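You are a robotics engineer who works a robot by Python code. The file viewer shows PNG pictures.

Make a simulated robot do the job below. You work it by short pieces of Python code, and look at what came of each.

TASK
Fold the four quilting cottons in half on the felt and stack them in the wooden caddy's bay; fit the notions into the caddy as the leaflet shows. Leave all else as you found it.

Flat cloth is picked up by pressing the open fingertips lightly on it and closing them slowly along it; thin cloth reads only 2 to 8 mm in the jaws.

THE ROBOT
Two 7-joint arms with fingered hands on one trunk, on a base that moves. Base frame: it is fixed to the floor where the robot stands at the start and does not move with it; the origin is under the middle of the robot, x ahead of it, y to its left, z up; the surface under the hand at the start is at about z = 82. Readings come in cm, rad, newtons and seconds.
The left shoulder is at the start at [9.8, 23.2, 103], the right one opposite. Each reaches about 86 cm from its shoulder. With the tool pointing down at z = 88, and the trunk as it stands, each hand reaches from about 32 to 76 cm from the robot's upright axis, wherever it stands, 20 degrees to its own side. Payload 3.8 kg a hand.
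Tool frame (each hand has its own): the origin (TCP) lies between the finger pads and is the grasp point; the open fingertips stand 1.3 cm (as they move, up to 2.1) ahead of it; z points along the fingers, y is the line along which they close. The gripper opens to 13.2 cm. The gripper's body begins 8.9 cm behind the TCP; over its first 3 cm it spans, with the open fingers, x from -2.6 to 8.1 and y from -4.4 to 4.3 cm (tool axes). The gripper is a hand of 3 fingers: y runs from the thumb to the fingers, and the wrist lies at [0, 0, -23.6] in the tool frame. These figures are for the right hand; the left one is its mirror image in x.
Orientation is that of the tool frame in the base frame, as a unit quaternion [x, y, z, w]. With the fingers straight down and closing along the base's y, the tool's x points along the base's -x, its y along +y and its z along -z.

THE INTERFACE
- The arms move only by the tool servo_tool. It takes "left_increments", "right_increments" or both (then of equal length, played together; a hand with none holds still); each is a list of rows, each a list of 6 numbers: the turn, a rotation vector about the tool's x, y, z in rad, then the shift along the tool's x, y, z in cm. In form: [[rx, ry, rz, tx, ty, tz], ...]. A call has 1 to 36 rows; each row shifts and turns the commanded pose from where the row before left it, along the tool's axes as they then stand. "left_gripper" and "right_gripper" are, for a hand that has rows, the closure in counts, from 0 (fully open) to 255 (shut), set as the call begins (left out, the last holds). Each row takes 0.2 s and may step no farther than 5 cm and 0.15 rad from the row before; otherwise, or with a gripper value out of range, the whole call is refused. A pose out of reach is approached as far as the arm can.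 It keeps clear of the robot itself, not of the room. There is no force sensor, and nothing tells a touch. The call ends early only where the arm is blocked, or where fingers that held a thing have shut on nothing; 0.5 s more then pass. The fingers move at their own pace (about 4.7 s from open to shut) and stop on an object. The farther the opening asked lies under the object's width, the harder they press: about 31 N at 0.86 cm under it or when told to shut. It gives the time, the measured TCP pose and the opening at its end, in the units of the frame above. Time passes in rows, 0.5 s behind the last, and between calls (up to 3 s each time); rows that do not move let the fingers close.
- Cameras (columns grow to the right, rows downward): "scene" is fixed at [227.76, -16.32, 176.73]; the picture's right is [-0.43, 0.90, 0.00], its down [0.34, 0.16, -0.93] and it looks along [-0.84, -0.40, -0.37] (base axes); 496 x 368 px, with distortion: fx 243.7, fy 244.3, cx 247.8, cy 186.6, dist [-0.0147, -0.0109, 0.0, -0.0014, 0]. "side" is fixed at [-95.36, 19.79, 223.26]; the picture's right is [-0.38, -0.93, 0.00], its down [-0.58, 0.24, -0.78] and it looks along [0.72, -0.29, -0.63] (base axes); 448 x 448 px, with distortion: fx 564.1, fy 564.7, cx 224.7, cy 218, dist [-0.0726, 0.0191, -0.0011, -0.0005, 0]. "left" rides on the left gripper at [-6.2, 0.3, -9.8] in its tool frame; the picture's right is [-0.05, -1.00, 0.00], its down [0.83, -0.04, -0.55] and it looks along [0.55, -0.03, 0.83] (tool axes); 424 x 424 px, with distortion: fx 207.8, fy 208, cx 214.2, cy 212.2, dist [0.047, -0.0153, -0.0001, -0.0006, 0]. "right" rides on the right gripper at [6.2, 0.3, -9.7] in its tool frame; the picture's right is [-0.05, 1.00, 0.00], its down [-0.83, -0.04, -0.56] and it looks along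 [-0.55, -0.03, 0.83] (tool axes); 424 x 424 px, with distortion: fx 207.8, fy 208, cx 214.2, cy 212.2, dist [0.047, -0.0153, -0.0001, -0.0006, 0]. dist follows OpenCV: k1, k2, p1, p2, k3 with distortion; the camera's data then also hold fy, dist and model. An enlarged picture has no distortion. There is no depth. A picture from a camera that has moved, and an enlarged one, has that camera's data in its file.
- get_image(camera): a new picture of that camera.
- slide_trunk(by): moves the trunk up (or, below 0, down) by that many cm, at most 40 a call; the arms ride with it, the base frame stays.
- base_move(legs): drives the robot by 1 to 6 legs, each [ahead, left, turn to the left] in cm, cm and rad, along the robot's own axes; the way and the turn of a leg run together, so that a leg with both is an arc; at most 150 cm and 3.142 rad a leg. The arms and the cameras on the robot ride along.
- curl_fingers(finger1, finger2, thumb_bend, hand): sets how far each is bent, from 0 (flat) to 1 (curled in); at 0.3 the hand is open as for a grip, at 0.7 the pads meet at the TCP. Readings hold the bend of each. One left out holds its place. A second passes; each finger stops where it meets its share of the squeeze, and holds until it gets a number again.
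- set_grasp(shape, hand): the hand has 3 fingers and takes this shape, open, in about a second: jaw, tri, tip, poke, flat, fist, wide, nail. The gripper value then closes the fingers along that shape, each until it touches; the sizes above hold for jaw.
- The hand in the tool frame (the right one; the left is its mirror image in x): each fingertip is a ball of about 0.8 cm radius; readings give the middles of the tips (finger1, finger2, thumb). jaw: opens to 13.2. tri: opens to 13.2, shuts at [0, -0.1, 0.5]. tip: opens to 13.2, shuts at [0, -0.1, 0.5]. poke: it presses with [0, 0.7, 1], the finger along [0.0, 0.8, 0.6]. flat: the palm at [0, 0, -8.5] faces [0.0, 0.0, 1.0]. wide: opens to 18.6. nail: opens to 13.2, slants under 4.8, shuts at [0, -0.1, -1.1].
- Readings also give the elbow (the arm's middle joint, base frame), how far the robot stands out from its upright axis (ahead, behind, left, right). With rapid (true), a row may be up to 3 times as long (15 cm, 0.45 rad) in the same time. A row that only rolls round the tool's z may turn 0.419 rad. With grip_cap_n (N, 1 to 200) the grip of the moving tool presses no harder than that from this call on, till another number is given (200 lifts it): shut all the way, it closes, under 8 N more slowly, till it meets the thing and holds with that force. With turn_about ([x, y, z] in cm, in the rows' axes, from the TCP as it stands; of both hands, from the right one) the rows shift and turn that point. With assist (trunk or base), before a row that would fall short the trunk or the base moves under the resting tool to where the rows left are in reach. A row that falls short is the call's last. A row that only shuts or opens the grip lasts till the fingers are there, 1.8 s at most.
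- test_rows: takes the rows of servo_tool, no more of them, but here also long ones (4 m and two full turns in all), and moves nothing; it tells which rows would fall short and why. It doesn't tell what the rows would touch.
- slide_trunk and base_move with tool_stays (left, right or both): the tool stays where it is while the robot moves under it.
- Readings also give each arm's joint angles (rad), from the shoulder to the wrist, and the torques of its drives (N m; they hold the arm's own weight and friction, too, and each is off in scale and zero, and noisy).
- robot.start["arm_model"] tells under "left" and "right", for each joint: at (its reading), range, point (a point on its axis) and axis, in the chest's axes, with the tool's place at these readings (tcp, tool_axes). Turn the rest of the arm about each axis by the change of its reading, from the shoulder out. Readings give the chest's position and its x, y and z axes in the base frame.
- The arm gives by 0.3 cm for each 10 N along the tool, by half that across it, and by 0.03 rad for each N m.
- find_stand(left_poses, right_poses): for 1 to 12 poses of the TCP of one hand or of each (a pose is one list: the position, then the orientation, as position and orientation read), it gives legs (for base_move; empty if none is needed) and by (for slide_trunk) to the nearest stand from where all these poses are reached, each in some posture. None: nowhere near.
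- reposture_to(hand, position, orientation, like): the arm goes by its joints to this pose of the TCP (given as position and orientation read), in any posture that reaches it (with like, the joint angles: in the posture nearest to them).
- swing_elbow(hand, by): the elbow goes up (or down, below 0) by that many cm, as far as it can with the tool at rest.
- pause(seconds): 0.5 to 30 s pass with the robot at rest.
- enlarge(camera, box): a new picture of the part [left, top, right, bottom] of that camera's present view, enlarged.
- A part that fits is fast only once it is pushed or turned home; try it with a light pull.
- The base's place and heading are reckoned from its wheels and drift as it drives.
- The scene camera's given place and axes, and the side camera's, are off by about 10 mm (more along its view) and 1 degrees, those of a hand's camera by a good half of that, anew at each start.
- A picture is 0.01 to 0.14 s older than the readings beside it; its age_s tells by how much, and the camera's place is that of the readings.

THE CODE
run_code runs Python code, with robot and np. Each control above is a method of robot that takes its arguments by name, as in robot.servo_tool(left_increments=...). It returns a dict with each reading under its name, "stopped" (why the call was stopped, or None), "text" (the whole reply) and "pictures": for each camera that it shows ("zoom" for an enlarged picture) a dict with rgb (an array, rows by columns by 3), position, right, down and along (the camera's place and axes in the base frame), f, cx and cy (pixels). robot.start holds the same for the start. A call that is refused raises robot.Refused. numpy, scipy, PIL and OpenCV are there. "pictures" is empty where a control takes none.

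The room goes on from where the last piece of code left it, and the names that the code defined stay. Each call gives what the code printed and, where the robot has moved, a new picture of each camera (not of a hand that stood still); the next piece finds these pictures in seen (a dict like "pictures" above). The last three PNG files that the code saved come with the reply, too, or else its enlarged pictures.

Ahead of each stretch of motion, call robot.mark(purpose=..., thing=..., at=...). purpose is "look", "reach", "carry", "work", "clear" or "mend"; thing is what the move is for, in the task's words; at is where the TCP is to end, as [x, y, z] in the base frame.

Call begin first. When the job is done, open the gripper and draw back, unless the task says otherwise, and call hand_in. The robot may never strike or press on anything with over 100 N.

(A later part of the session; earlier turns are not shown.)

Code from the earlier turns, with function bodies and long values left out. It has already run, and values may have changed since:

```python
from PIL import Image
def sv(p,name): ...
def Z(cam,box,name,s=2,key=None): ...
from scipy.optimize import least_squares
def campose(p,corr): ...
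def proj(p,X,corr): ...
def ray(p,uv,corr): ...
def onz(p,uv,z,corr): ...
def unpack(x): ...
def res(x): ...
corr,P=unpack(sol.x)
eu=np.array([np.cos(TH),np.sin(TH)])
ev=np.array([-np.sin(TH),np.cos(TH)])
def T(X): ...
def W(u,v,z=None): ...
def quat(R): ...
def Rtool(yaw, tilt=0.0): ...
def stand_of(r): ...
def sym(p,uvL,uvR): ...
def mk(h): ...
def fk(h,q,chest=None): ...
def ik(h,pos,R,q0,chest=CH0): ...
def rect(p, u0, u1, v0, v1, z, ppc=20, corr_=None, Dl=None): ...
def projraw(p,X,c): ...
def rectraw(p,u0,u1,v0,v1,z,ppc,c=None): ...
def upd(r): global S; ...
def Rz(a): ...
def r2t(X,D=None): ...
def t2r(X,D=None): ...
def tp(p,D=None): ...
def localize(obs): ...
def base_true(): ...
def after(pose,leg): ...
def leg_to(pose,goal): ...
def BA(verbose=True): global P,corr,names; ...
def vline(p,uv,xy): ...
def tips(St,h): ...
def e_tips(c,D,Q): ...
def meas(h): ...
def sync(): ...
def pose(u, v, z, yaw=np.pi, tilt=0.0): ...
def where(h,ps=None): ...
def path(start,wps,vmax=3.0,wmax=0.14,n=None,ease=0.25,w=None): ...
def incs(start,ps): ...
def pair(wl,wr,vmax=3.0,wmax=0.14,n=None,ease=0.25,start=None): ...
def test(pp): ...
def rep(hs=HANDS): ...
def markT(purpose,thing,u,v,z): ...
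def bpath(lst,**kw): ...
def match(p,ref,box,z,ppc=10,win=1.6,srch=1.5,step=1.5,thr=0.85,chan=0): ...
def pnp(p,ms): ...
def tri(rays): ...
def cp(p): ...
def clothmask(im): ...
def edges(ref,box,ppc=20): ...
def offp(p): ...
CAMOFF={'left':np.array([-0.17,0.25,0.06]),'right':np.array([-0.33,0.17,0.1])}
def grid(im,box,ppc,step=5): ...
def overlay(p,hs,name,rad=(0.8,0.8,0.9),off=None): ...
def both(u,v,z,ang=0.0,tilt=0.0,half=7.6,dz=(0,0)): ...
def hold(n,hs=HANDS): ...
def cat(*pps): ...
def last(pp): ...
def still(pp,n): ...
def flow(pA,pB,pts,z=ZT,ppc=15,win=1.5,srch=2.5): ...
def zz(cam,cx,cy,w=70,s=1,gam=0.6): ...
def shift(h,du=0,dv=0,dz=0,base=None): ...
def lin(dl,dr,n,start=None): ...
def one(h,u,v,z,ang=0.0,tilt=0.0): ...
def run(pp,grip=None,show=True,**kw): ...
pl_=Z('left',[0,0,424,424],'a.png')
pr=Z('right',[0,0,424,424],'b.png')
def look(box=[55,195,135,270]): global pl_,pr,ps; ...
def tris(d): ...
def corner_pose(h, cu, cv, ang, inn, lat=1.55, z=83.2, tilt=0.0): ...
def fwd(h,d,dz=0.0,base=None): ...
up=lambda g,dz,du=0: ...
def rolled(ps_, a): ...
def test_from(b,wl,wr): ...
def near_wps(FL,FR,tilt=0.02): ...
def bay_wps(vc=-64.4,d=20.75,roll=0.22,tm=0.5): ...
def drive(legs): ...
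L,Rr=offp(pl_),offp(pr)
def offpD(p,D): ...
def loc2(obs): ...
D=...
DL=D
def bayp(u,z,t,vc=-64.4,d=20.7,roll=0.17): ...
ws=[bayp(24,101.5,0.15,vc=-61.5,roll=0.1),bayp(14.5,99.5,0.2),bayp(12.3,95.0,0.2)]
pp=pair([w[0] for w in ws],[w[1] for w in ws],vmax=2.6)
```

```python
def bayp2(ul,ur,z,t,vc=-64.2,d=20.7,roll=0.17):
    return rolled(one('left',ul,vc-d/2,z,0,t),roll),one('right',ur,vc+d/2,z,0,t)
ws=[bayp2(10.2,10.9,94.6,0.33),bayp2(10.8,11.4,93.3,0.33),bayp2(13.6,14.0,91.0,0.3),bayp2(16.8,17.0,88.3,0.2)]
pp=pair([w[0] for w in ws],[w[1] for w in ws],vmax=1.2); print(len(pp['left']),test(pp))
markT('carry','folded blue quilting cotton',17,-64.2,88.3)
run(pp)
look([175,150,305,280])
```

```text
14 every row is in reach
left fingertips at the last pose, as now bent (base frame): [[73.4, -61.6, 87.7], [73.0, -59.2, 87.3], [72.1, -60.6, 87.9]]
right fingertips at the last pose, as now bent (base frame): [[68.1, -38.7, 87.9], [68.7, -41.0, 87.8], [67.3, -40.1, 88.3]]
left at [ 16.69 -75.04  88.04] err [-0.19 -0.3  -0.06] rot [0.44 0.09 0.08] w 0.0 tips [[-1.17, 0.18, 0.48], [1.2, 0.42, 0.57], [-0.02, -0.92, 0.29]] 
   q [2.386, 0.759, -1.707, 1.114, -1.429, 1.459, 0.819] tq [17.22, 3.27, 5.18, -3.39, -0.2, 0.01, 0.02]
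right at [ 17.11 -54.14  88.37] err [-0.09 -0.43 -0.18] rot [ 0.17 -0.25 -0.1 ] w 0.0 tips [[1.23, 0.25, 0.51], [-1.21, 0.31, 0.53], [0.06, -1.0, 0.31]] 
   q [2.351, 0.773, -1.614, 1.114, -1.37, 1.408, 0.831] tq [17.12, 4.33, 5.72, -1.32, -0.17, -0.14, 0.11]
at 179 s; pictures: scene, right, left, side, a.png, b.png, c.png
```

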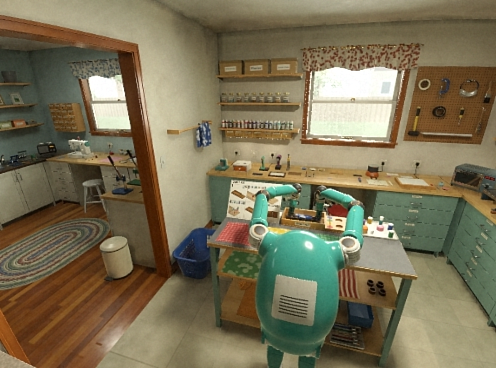

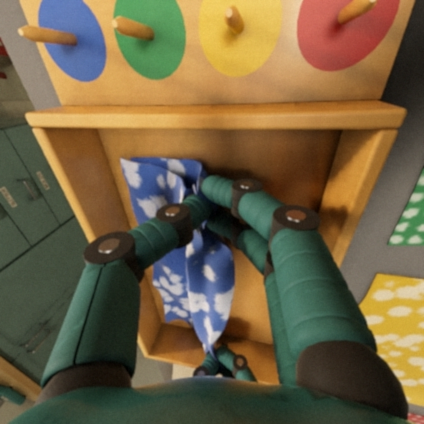

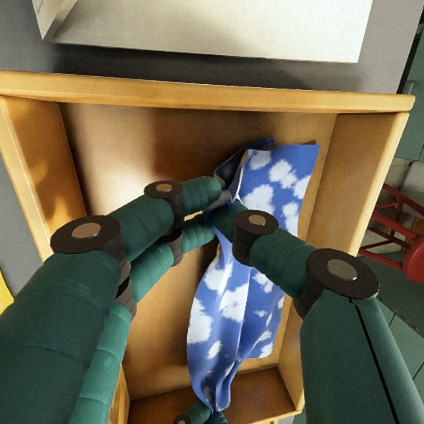

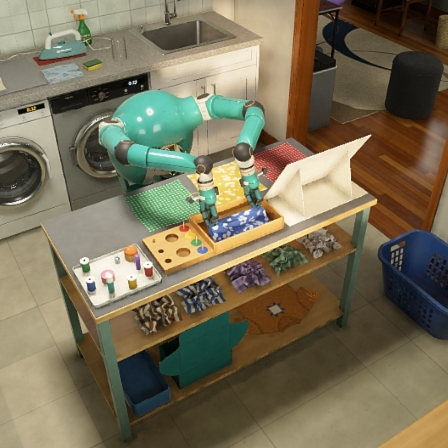

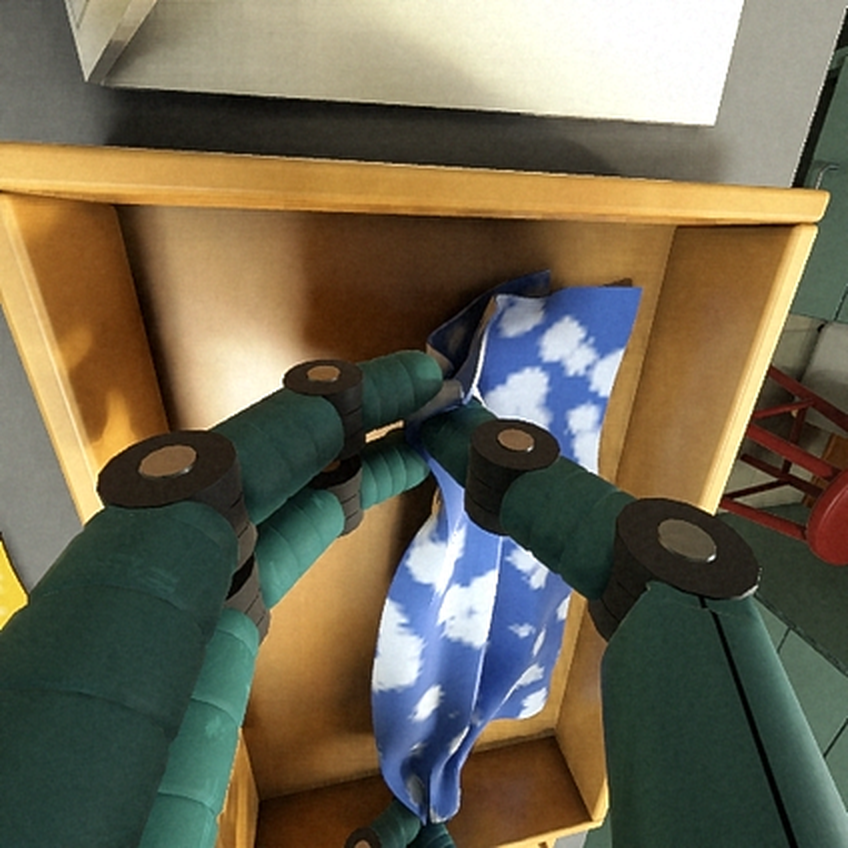

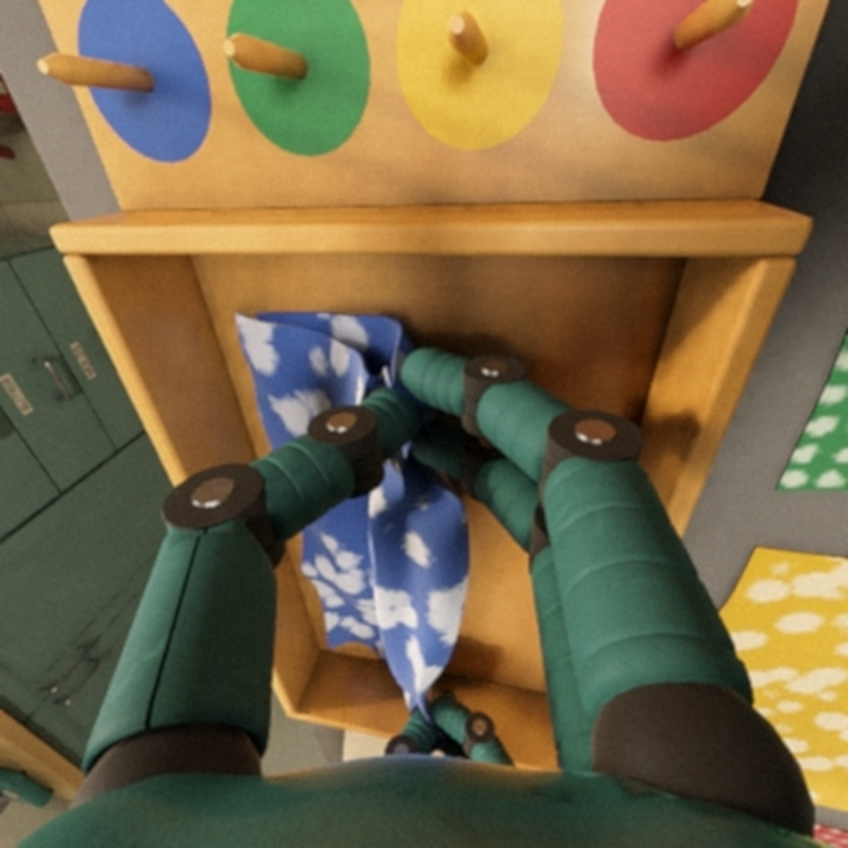

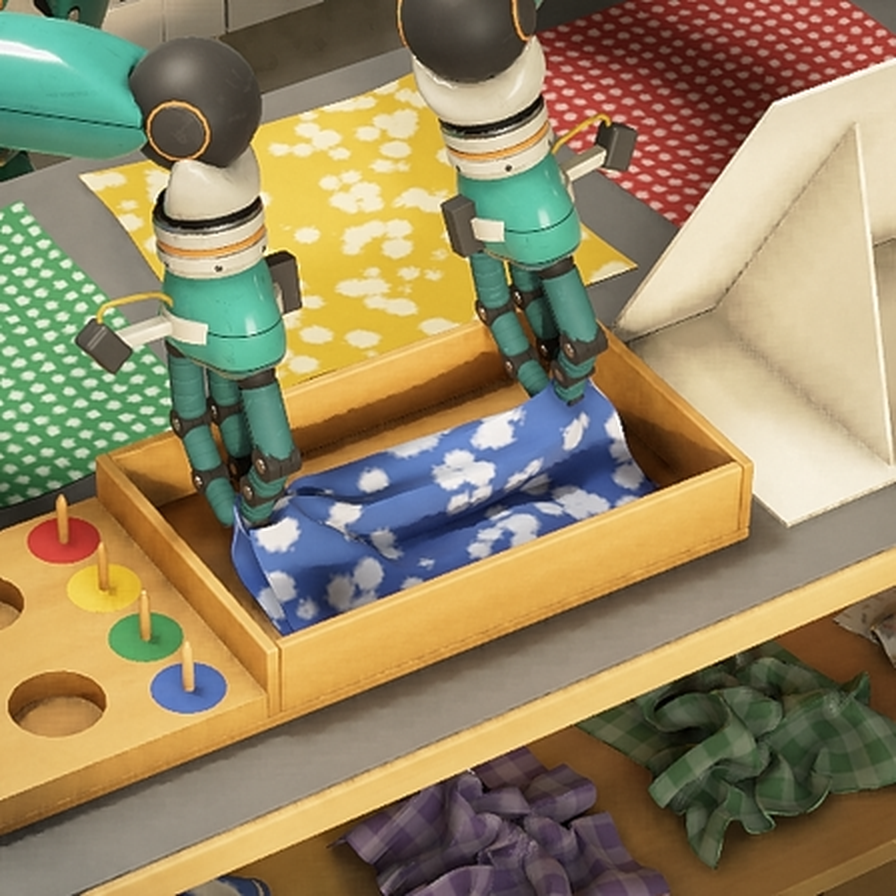

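```python
L,Rr=offp(pl_),offp(pr)
for n,uv,z in [('top-left',(642,288),83.6),('under-left',(549,271),83.0),('under bulge',(427,342),84.5),('floor far-left',(676,227),82.9),('floor near-left',(117,207),82.9)]: print(n,T(onz(L,uv,z,corr)))
for n,uv,z in [('top-right',(236,313),83.3),('bulge',(400,320),83.3),('floor far-right',(190,256),82.9),('tl',(327,644),83.6)]: print(n,T(onz(Rr,uv,z,corr)))
o=tris(dict(tl=dict(l=(642,288),r=(327,644)),tr=dict(l=(545,715),r=(236,313))))
p,im=zz('left',250,165,90); Image.fromarray(im).resize((848,848),Image.LANCZOS).save('a.png')
p,im=zz('right',165,180,110); Image.fromarray(im).resize((848,848),Image.LANCZOS).save('b.png')
```

```text
top-left [  7.43 -77.47  83.6 ]
under-left [ 10.85 -78.03  83.  ]
under bulge [ 15.56 -76.04  84.5 ]
floor far-left [  6.  -79.5  82.9]
floor near-left [ 24.05 -79.8   82.9 ]
top-right [  7.8  -52.92  83.3 ]
bulge [ 14.83 -53.09  83.3 ]
floor far-right [  6.21 -50.74  82.9 ]
tl [  7.06 -77.69  83.6 ]
tl [  7.27 -77.46  83.62] [0.15, 0.15]
tr [  7.86 -52.9   83.34] [0.02, 0.02]
at 179 s; pictures: a.png, b.png
```

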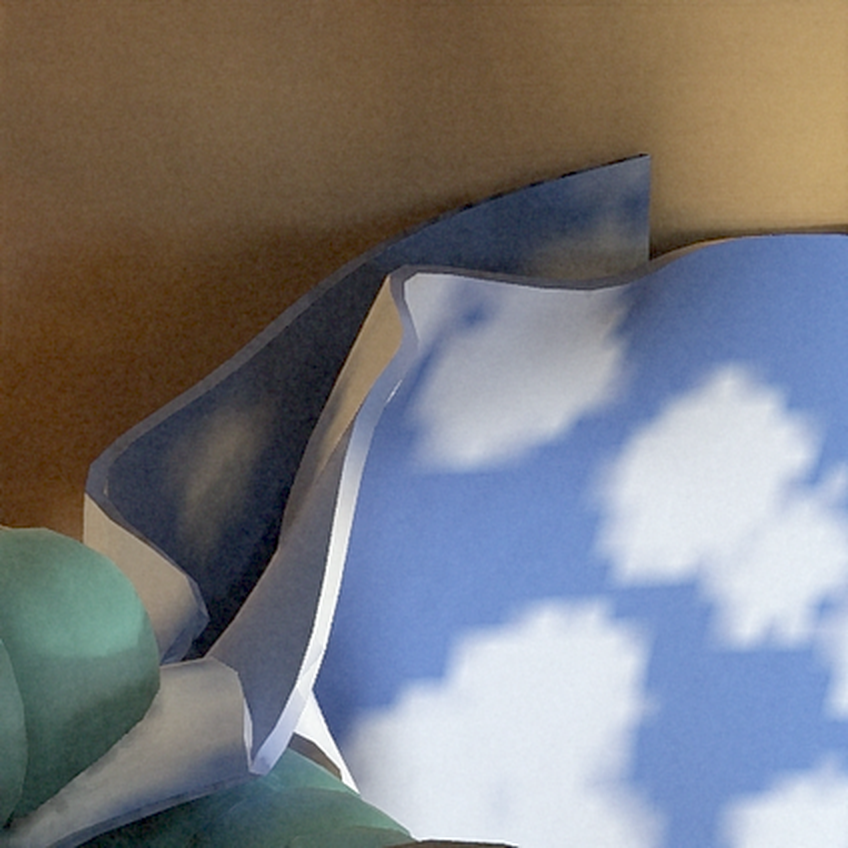

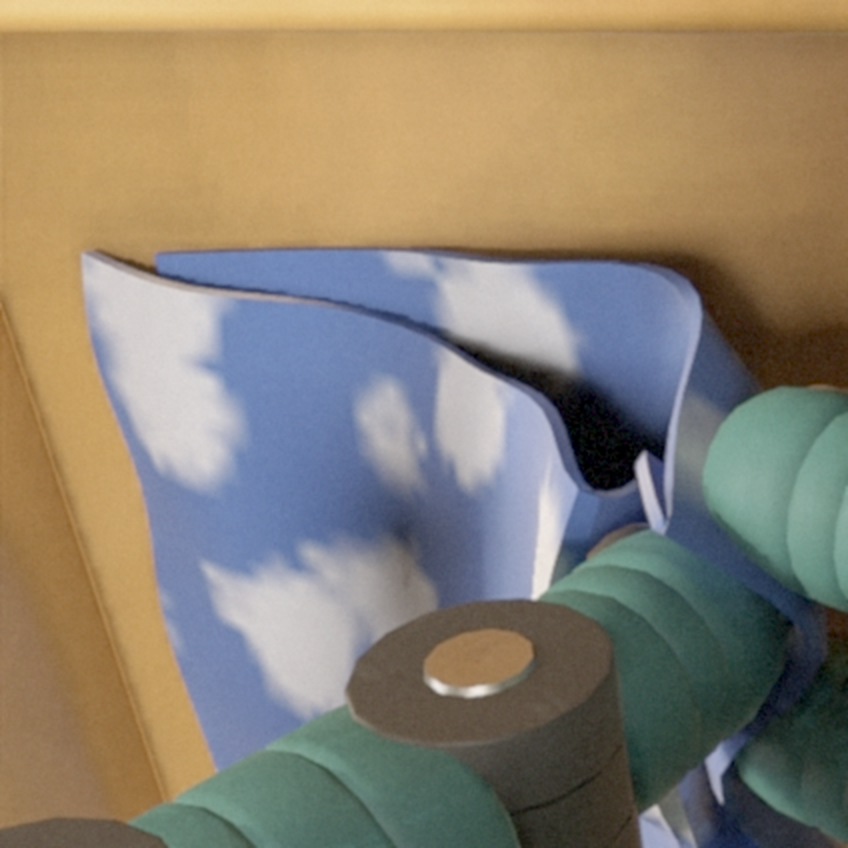

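```python
ws=[bayp2(18.6,18.5,86.7,0.1,vc=-64.0),bayp2(19.6,19.3,85.4,0.0,vc=-63.9)]
pp=pair([w[0] for w in ws],[w[1] for w in ws],vmax=1.0); print(len(pp['left']),test(pp))
markT('carry','folded blue quilting cotton',19.4,-63.9,85.4)
run(pp)
look([175,150,305,280])
```

```text
6 every row is in reach
left fingertips at the last pose, as now bent (base frame): [[76.2, -60.5, 84.8], [75.8, -58.2, 84.4], [74.8, -59.6, 84.8]]
right fingertips at the last pose, as now bent (base frame): [[70.4, -37.8, 85.0], [71.0, -40.1, 84.9], [69.6, -39.3, 85.2]]
left at [ 19.49 -74.81  85.14] err [-0.18 -0.37 -0.06] rot [ 0.14 -0.09 -0.35] w 0.0 tips [[-1.17, 0.18, 0.48], [1.2, 0.42, 0.57], [-0.02, -0.92, 0.29]] 
   q [2.328, 0.693, -1.691, 0.991, -1.323, 1.585, 0.75] tq [17.99, 3.2, 4.75, -2.91, -0.06, 0.06, 0.11]
right at [ 19.42 -53.84  85.51] err [-0.08 -0.42 -0.14] rot [ 0.09 -0.58 -0.08] w 0.0 tips [[1.19, 0.2, 0.56], [-1.18, 0.22, 0.62], [0.06, -1.0, 0.31]] 
   q [2.292, 0.705, -1.597, 0.96, -1.257, 1.543, 0.726] tq [17.26, 4.38, 5.08, -0.7, -0.05, 0.04, 0.1]
at 181 s; pictures: scene, right, left, side, a.png, b.png, c.png
```

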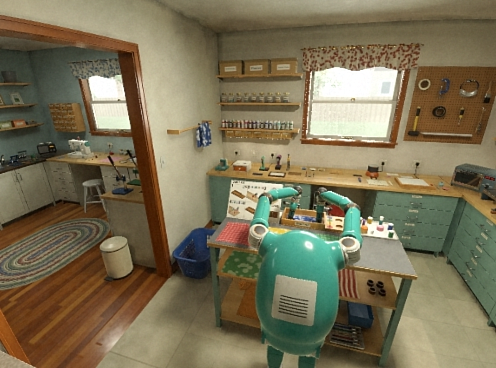

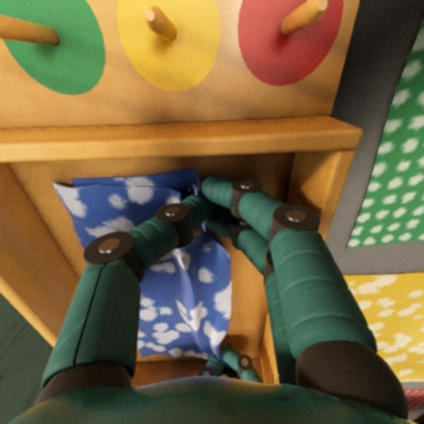

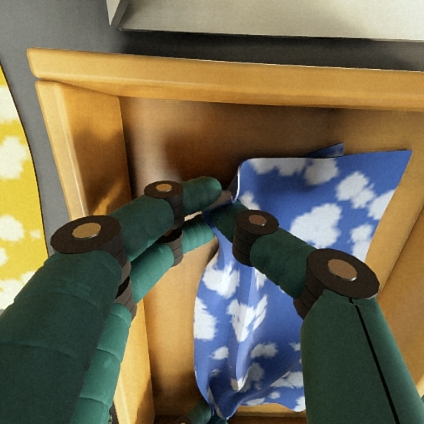

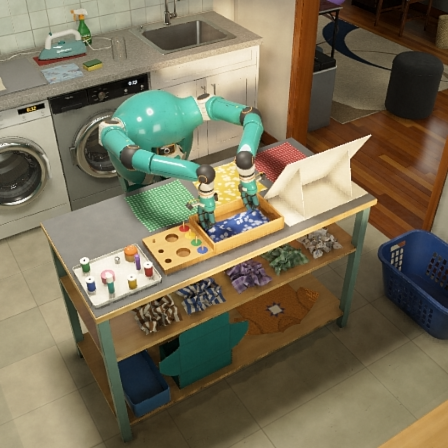

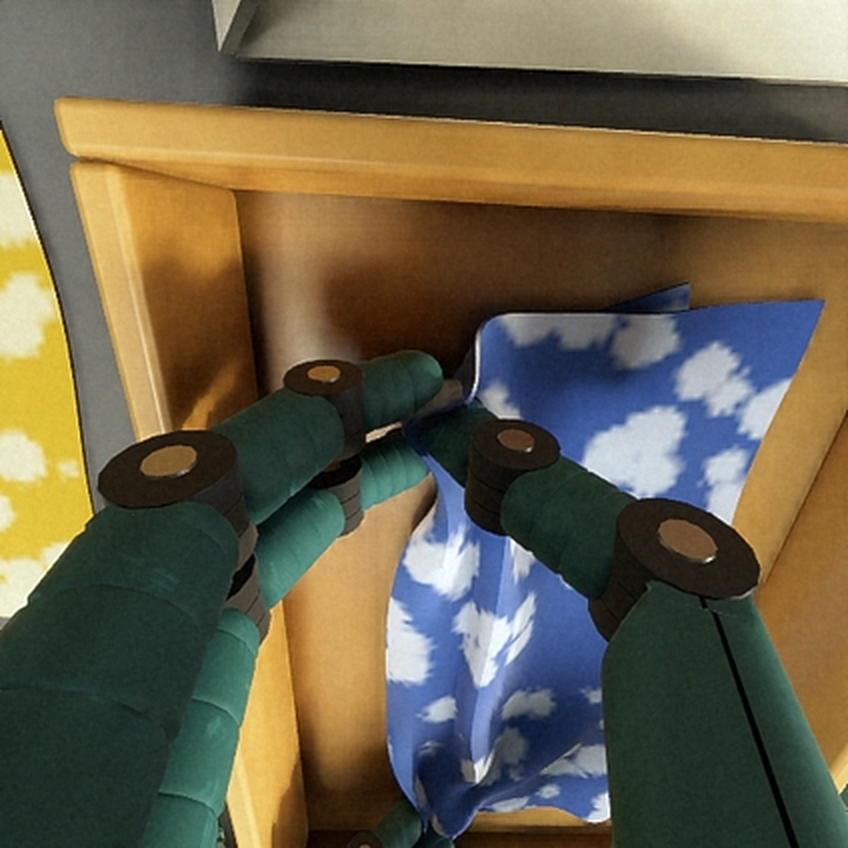

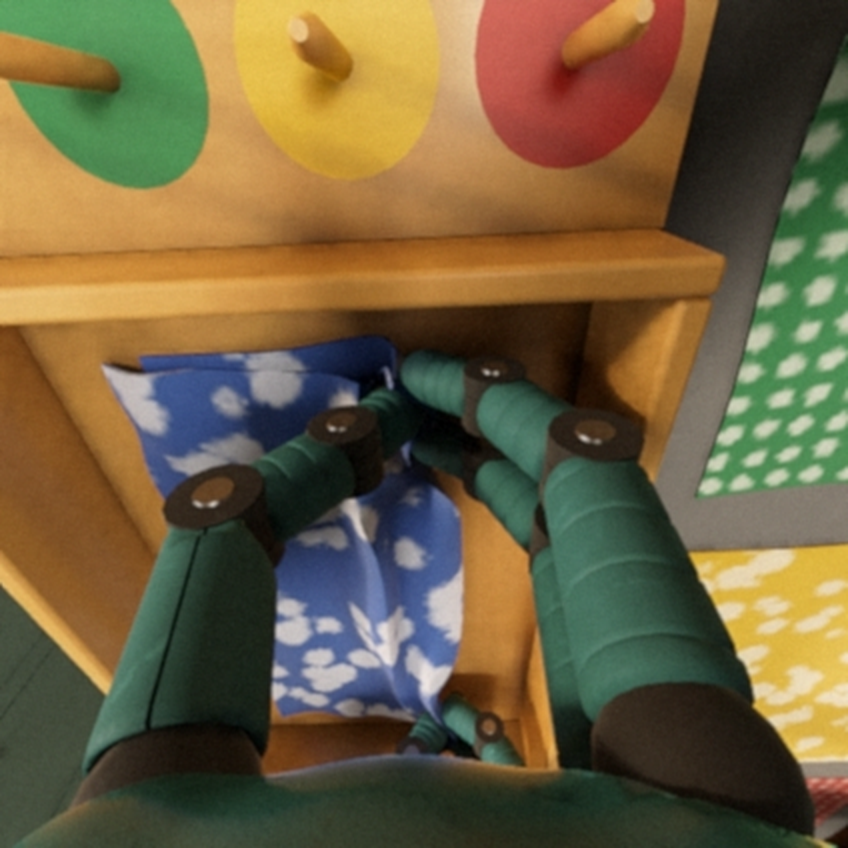

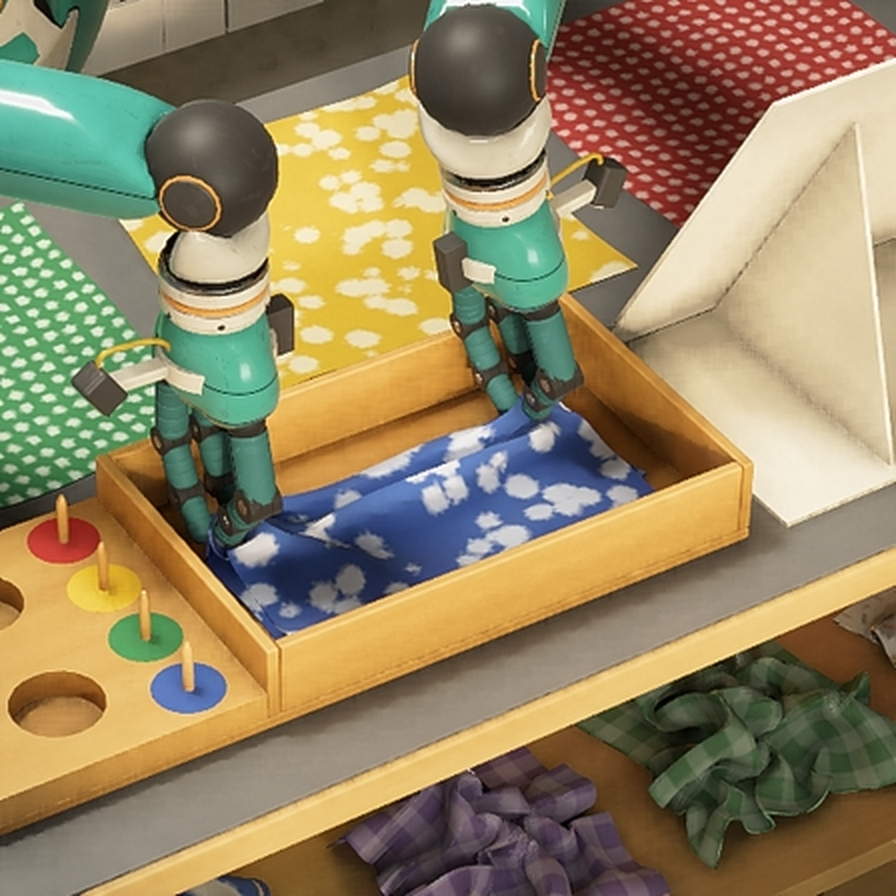

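```python
L,Rr=offp(pl_),offp(pr)
for n,uv,z in [('top-left',(824,299),83.6),('under-left',(689,282),83.0)]: print(n,T(onz(L,uv,z,corr)))
for n,uv,z in [('top-right',(103,364),83.5),('under-right',(141,356),83.0)]: print(n,T(onz(Rr,uv,z,corr)))
ws=[bayp2(19.5,19.3,88.0,0.0,vc=-63.9),bayp2(20.5,20.3,91.5,0.0,vc=-63.5),bayp2(24,24,95,0.0,vc=-62.5,roll=0.12)]
pp=cat(hold(3),pair([w[0] for w in ws],[w[1] for w in ws],vmax=1.6)); print(len(pp['left']))
markT('clear','folded blue quilting cotton',24,-62.5,95)
run(pp,215)
look([175,150,305,280])
```

```text
top-left [  8.76 -77.79  83.6 ]
under-left [ 12.09 -78.05  83.  ]
top-right [  8.81 -52.49  83.5 ]
under-right [  9.78 -52.49  83.  ]
14
left at [ 23.85 -73.44  94.68] err [-0.2  -0.4  -0.12] rot [0.1  0.14 0.01] w 2.04 tips [[-1.14, 1.9, 0.45], [1.23, 1.77, 0.57], [0.05, -1.85, 0.38]] 
   q [2.475, 0.799, -1.614, 1.161, -1.241, 1.707, 0.86] tq [16.64, 2.6, 5.61, -3.41, 0.11, 0.19, 0.05]
right at [ 24.12 -52.41  95.08] err [-0.09 -0.39 -0.17] rot [ 0.09 -0.58 -0.08] w 2.01 tips [[1.16, 1.78, 0.46], [-1.16, 1.96, 0.47], [0.02, -2.01, 0.37]] 
   q [2.436, 0.859, -1.541, 1.175, -1.197, 1.682, 0.841] tq [16.21, 3.74, 5.99, -0.71, 0.08, 0.0, 0.12]
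at 185 s; pictures: scene, right, left, side, a.png, b.png, c.png
```

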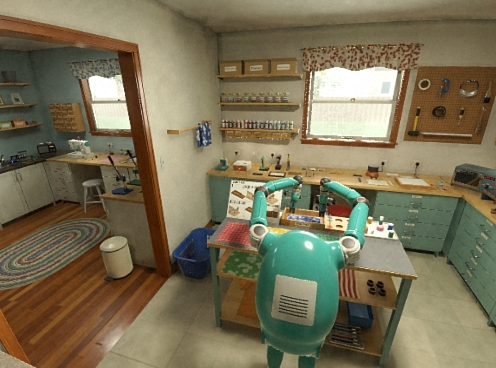

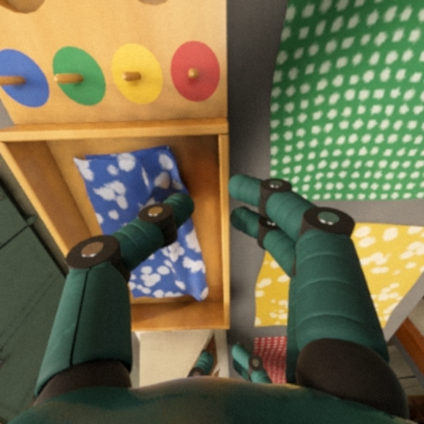

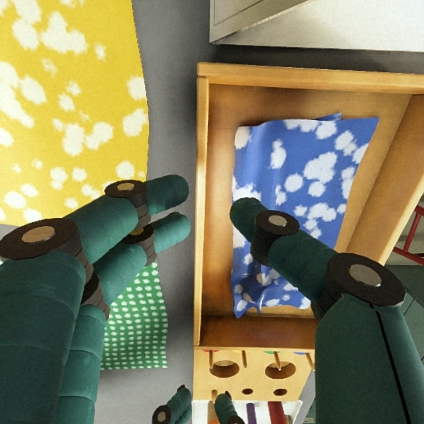

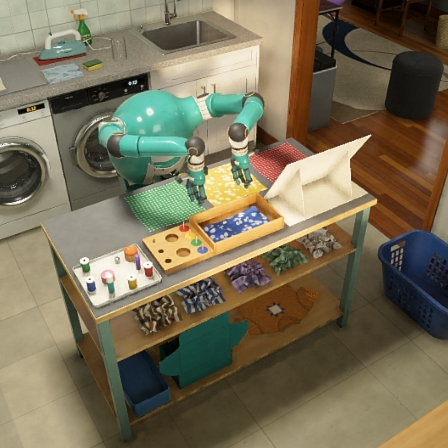

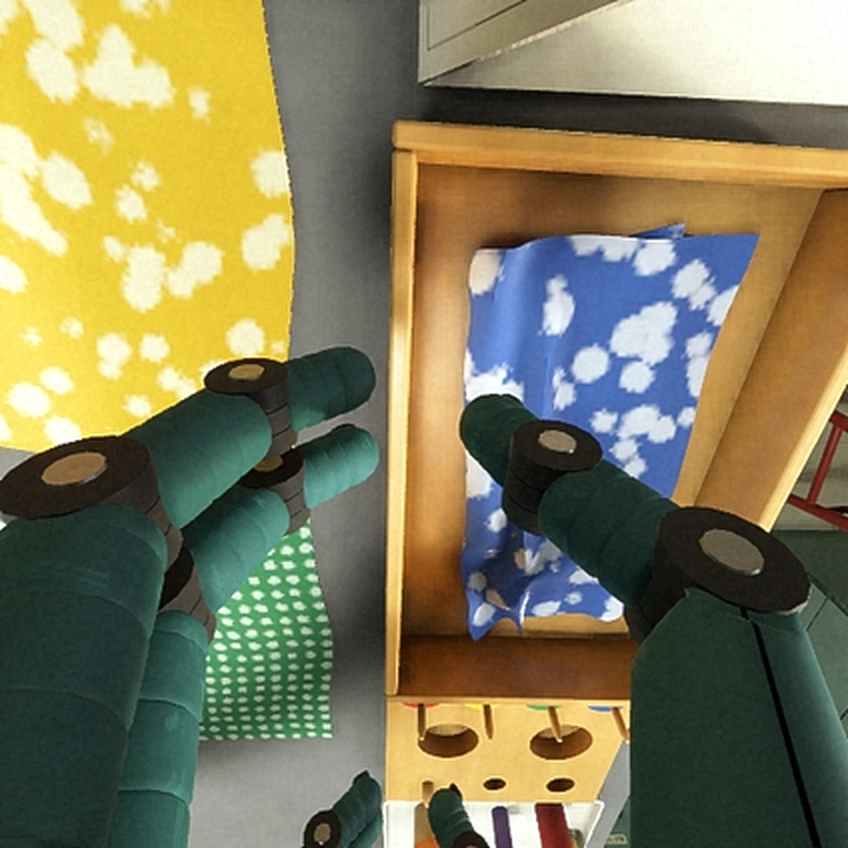

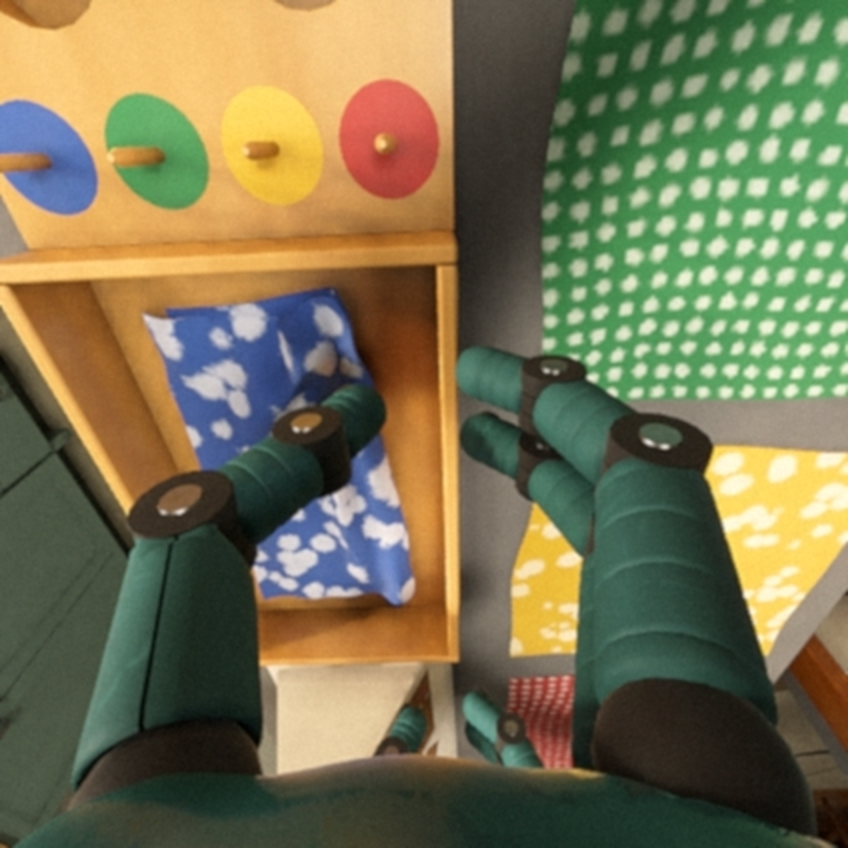

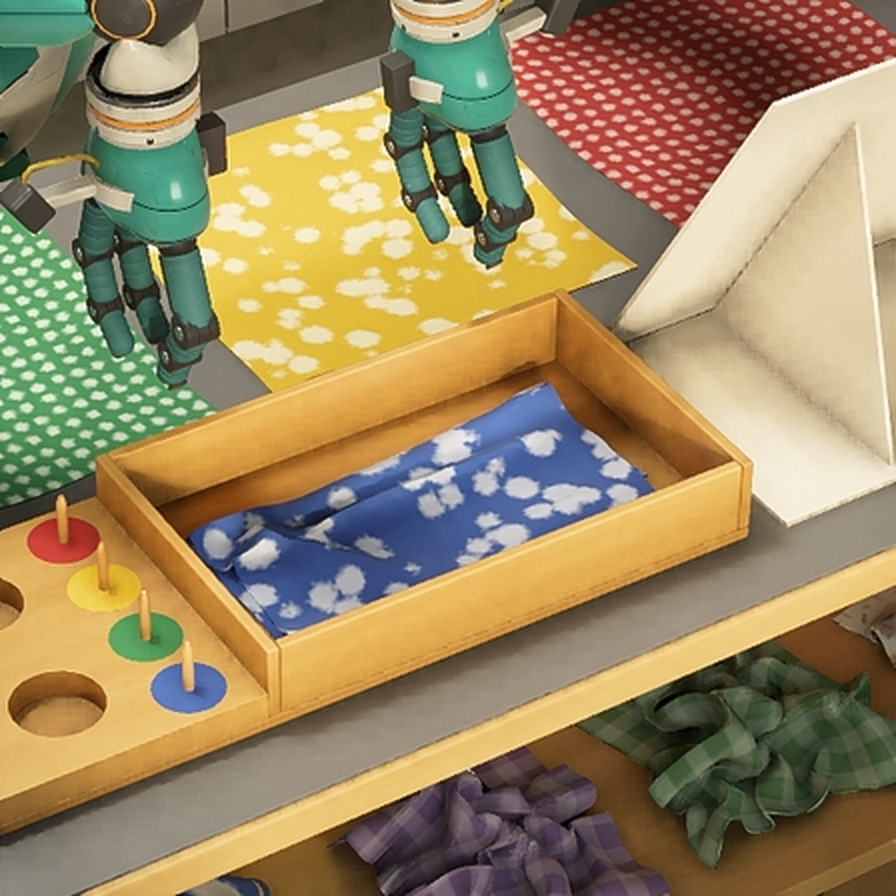

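```python
for b in [(89.5,-52),(89.5,-54),(89,-52),(88.5,-51)]:
    wl,wr=near_wps((56.74,-34.98),(56.98,-60.87))
    print(b,test_from(b,wl,wr))
```

```text
(89.5, -52) every row is in reach
(89.5, -54) every row is in reach
(89, -52) every row is in reach
(88.5, -51) every row is in reach
at 185 s; pictures: scene, side
```

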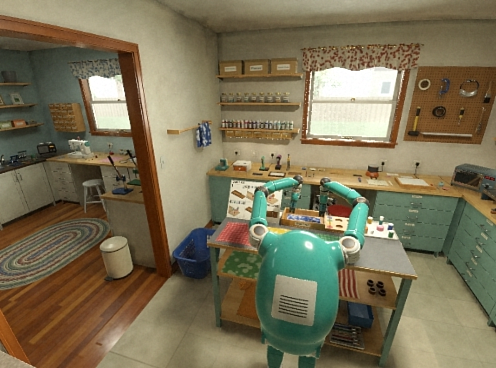

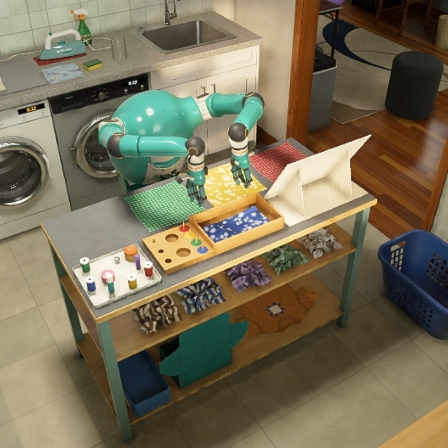

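```python
leg=leg_to(base_true(),(89.6,-51,-np.pi)); print(leg)
markT('reach','green quilting cotton',55,-48,88)
r=drive([leg]); sync()
gl=corner_pose('left',56.98,-60.87,0.0,1.65,lat=1.55,z=88.0,tilt=0.017)
gr=corner_pose('right',56.74,-34.98,0.0,1.65,lat=1.55,z=88.0,tilt=0.017)
pp=pair([up(gl,4,-8),gl],[up(gr,4,-8),gr],vmax=3.2); print(len(pp['left']),test(pp))
run(pp,187)
look([110,160,215,255])
```

```text
[-4.64566971724027, -11.884841808906415, 0.000190592823032798]
None None (np.float64(89.47628816964982), np.float64(-51.2323668870468), np.float64(-3.144783246412826))
left at [ 28.55 -61.78  94.75] err [ 0.04 -0.52 -0.05] rot [0.11 0.15 0.25] w 2.04 tips [[-1.14, 1.9, 0.45], [1.23, 1.77, 0.57], [0.05, -1.85, 0.38]] 
   q [2.477, 0.799, -1.614, 1.159, -1.239, 1.709, 0.859] tq [16.65, 2.16, 5.45, -3.42, -0.04, 0.11, 0.09]
right at [ 28.76 -40.69  95.14] err [ 0.03 -0.48 -0.11] rot [ 0.08 -0.58  0.18] w 2.01 tips [[1.16, 1.78, 0.46], [-1.16, 1.96, 0.47], [0.02, -2.01, 0.37]] 
   q [2.436, 0.859, -1.541, 1.173, -1.197, 1.684, 0.838] tq [16.56, 3.23, 5.62, -1.09, 0.11, -0.01, 0.11]
13 every row is in reach
left fingertips at the last pose, as now bent (base frame): [[108.8, -36.4, 87.2], [108.2, -34.1, 87.1], [104.9, -36.2, 87.5]]
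right fingertips at the last pose, as now bent (base frame): [[102.3, -11.8, 87.7], [103.0, -14.1, 87.7], [99.0, -13.9, 87.9]]
left at [ 55.47 -59.57  87.79] err [-0.01  0.   -0.01] rot [ 0.08 -0.07  0.17] w 3.46 tips [[-1.18, 2.54, 0.52], [1.23, 2.51, 0.6], [0.01, -2.67, 0.45]] 
   q [2.527, 1.11, -1.538, 2.365, -1.196, 1.347, 1.737] tq [10.72, 1.2, 4.99, -3.92, 0.15, 0.16, 0.08]
right at [ 55.39 -36.45  88.22] err [ 0.   -0.02 -0.03] rot [-0.06  0.23 -0.31] w 3.4 tips [[1.26, 2.45, 0.39], [-1.21, 2.54, 0.51], [0.06, -2.7, 0.43]] 
   q [2.463, 1.36, -1.496, 2.449, -1.182, 1.422, 1.583] tq [8.23, 0.0, 4.85, -1.74, 0.11, 0.0, 0.08]
at 190 s; pictures: scene, right, left, side, a.png, b.png, c.png
```

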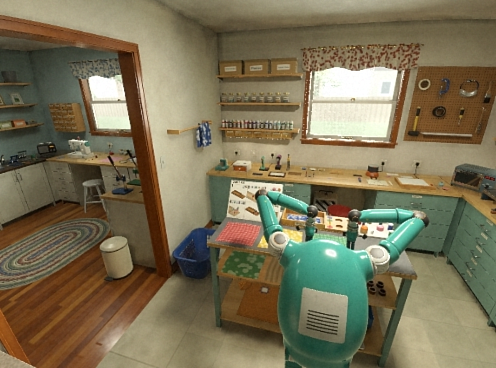

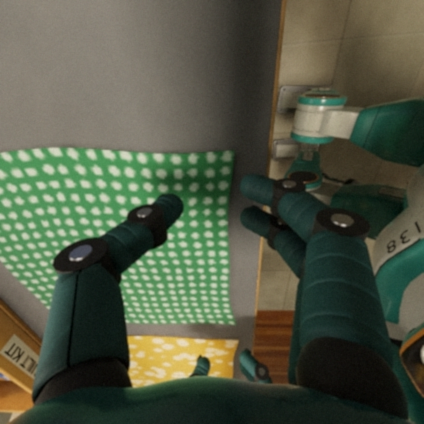

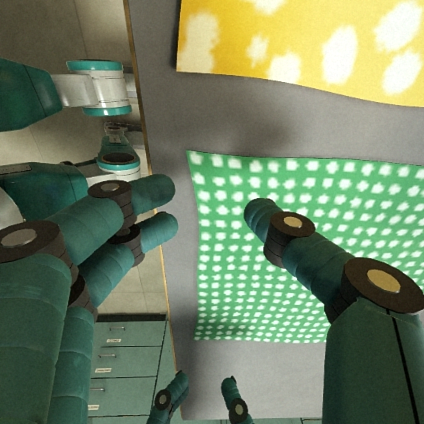

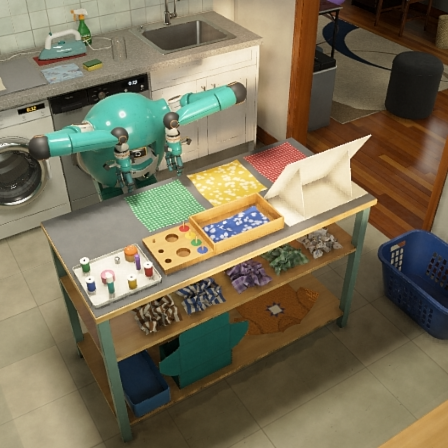

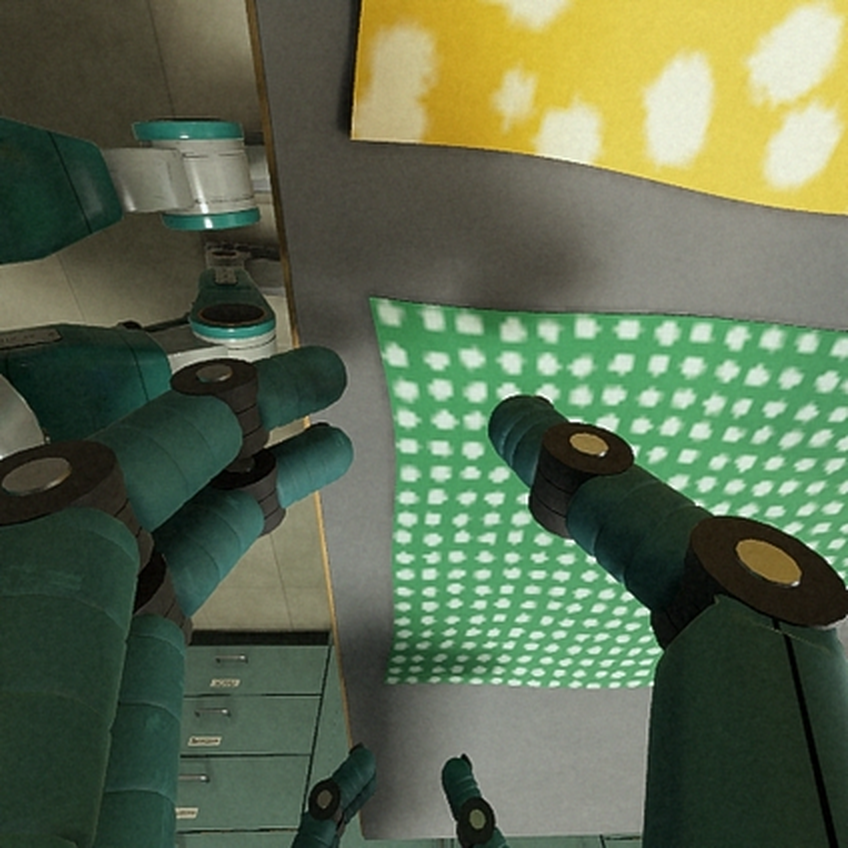

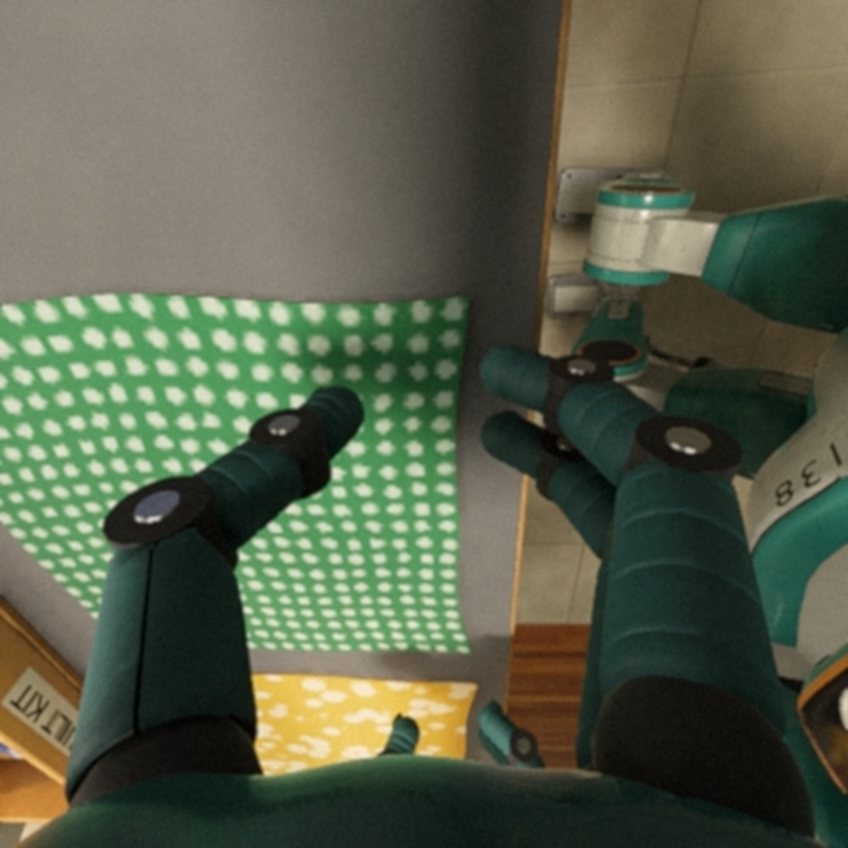

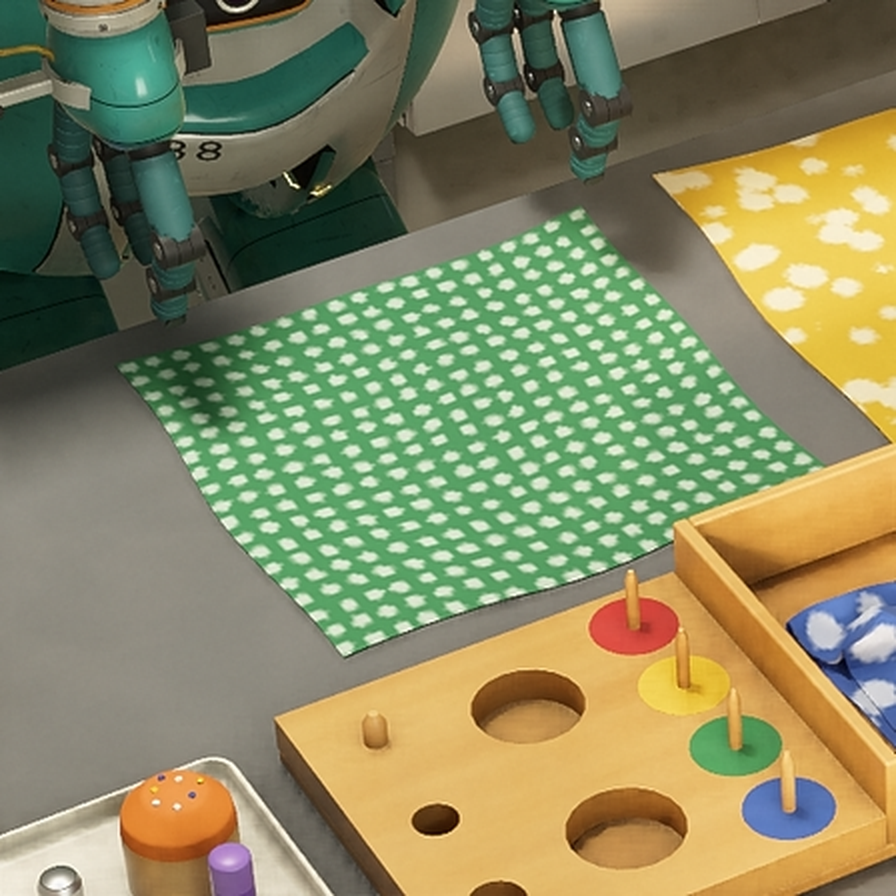

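```python
D=loc2([(pr,dict(gFL=(470,297),gFR=(471,654),yFL=(477,685))),(pl_,dict(gFR=(369,297),gFL=(385,683),yFL=(351,139)))])
print(D-DL); DL=D; print(base_true()); rep()
L,Rr=offp(pl_),offp(pr)
o=tris(dict(FR=dict(l=(369,297),s=(584,206),r=(471,654)),FL=dict(r=(470,297),s=(118,366),l=(385,683))))
for uv in [(369,297),(382,350),(391,410),(395,470),(394,540),(450,306),(520,312),(600,314)]: print('l',uv,T(onz(L,uv,82.12,corr)))
for uv in [(470,297),(464,350),(458,410),(457,470),(459,540),(400,301),(330,303),(260,300)]: print('r',uv,T(onz(Rr,uv,82.12,corr)))
```

```text
res [-0.3 -0.1  4.4 -1.7  1.7 -1.9 -0.7 -0.9  0.3 -3.9  2.6  0.6]
[-0.06 -0.01 -0.    0.  ]
(np.float64(89.44121062854586), np.float64(-51.38639025477591), np.float64(-3.147586706786173))
left at [ 55.4  -59.65  87.79] err [-0.01  0.   -0.01] rot [ 0.08 -0.07  0.17] w 3.46 tips [[-1.18, 2.54, 0.52], [1.23, 2.51, 0.6], [0.01, -2.67, 0.45]] 
   q [2.527, 1.11, -1.538, 2.365, -1.196, 1.347, 1.737] tq [10.72, 1.2, 4.99, -3.92, 0.15, 0.16, 0.08]
right at [ 55.38 -36.54  88.22] err [ 0.   -0.02 -0.03] rot [-0.06  0.23 -0.31] w 3.4 tips [[1.26, 2.45, 0.39], [-1.21, 2.54, 0.51], [0.06, -2.7, 0.43]] 
   q [2.463, 1.36, -1.496, 2.449, -1.182, 1.422, 1.583] tq [8.23, 0.0, 4.85, -1.74, 0.11, 0.0, 0.08]
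FR [ 56.78 -60.94  82.17] [0.18, 0.08, 0.12]
FL [ 56.71 -34.93  82.18] [0.04, 0.12, 0.1]
l (369, 297) [ 56.95 -60.86  82.12]
l (382, 350) [ 56.54 -58.92  82.12]
l (391, 410) [ 56.22 -56.33  82.12]
l (395, 470) [ 56.07 -53.23  82.12]
l (394, 540) [ 56.12 -48.73  82.12]
l (450, 306) [ 54.14 -60.64  82.12]
l (520, 312) [ 51.65 -60.51  82.12]
l (600, 314) [ 48.78 -60.53  82.12]
r (470, 297) [ 56.75 -34.96  82.12]
r (464, 350) [ 56.48 -37.18  82.12]
r (458, 410) [ 56.17 -40.12  82.12]
r (457, 470) [ 56.04 -43.67  82.12]
r (459, 540) [ 56.03 -48.83  82.12]
r (400, 301) [ 54.   -34.97  82.12]
r (330, 303) [ 51.22 -34.91  82.12]
r (260, 300) [ 48.46 -34.64  82.12]
at 190 s; pictures: none, as the robot has not moved
```

```python
gl=corner_pose('left',56.9,-60.88,0.08,1.65,lat=1.55,z=83.2,tilt=0.017)
gr=corner_pose('right',56.73,-34.95,-0.06,1.65,lat=1.55,z=83.2,tilt=0.017)
pp=pair([gl],[gr],vmax=1.4); print(len(pp['left']))
markT('reach','green quilting cotton',55.1,-48,83.2)
run(pp)
look([110,160,215,255])
```

```text
5
left at [ 55.38 -59.72  83.21] err [0.1  0.02 0.21] rot [ 0.02 -0.23 -0.15] w 3.52 tips [[-1.21, 2.48, 0.51], [1.17, 2.53, 0.51], [0.01, -2.67, 0.45]] 
   q [2.44, 1.068, -1.613, 2.398, -1.346, 1.281, 1.873] tq [9.25, 0.78, 4.12, -3.19, -0.12, -0.12, 0.08]
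right at [ 55.36 -36.35  83.49] err [ 0.08 -0.03  0.04] rot [0.19 0.   0.35] w 3.43 tips [[1.26, 2.45, 0.39], [-1.17, 2.5, 0.5], [0.06, -2.7, 0.43]] 
   q [2.375, 1.33, -1.587, 2.491, -1.342, 1.339, 1.676] tq [8.41, 0.37, 4.48, -0.88, 0.01, -0.01, 0.02]
at 191 s; pictures: scene, right, left, side, a.png, b.png, c.png
```

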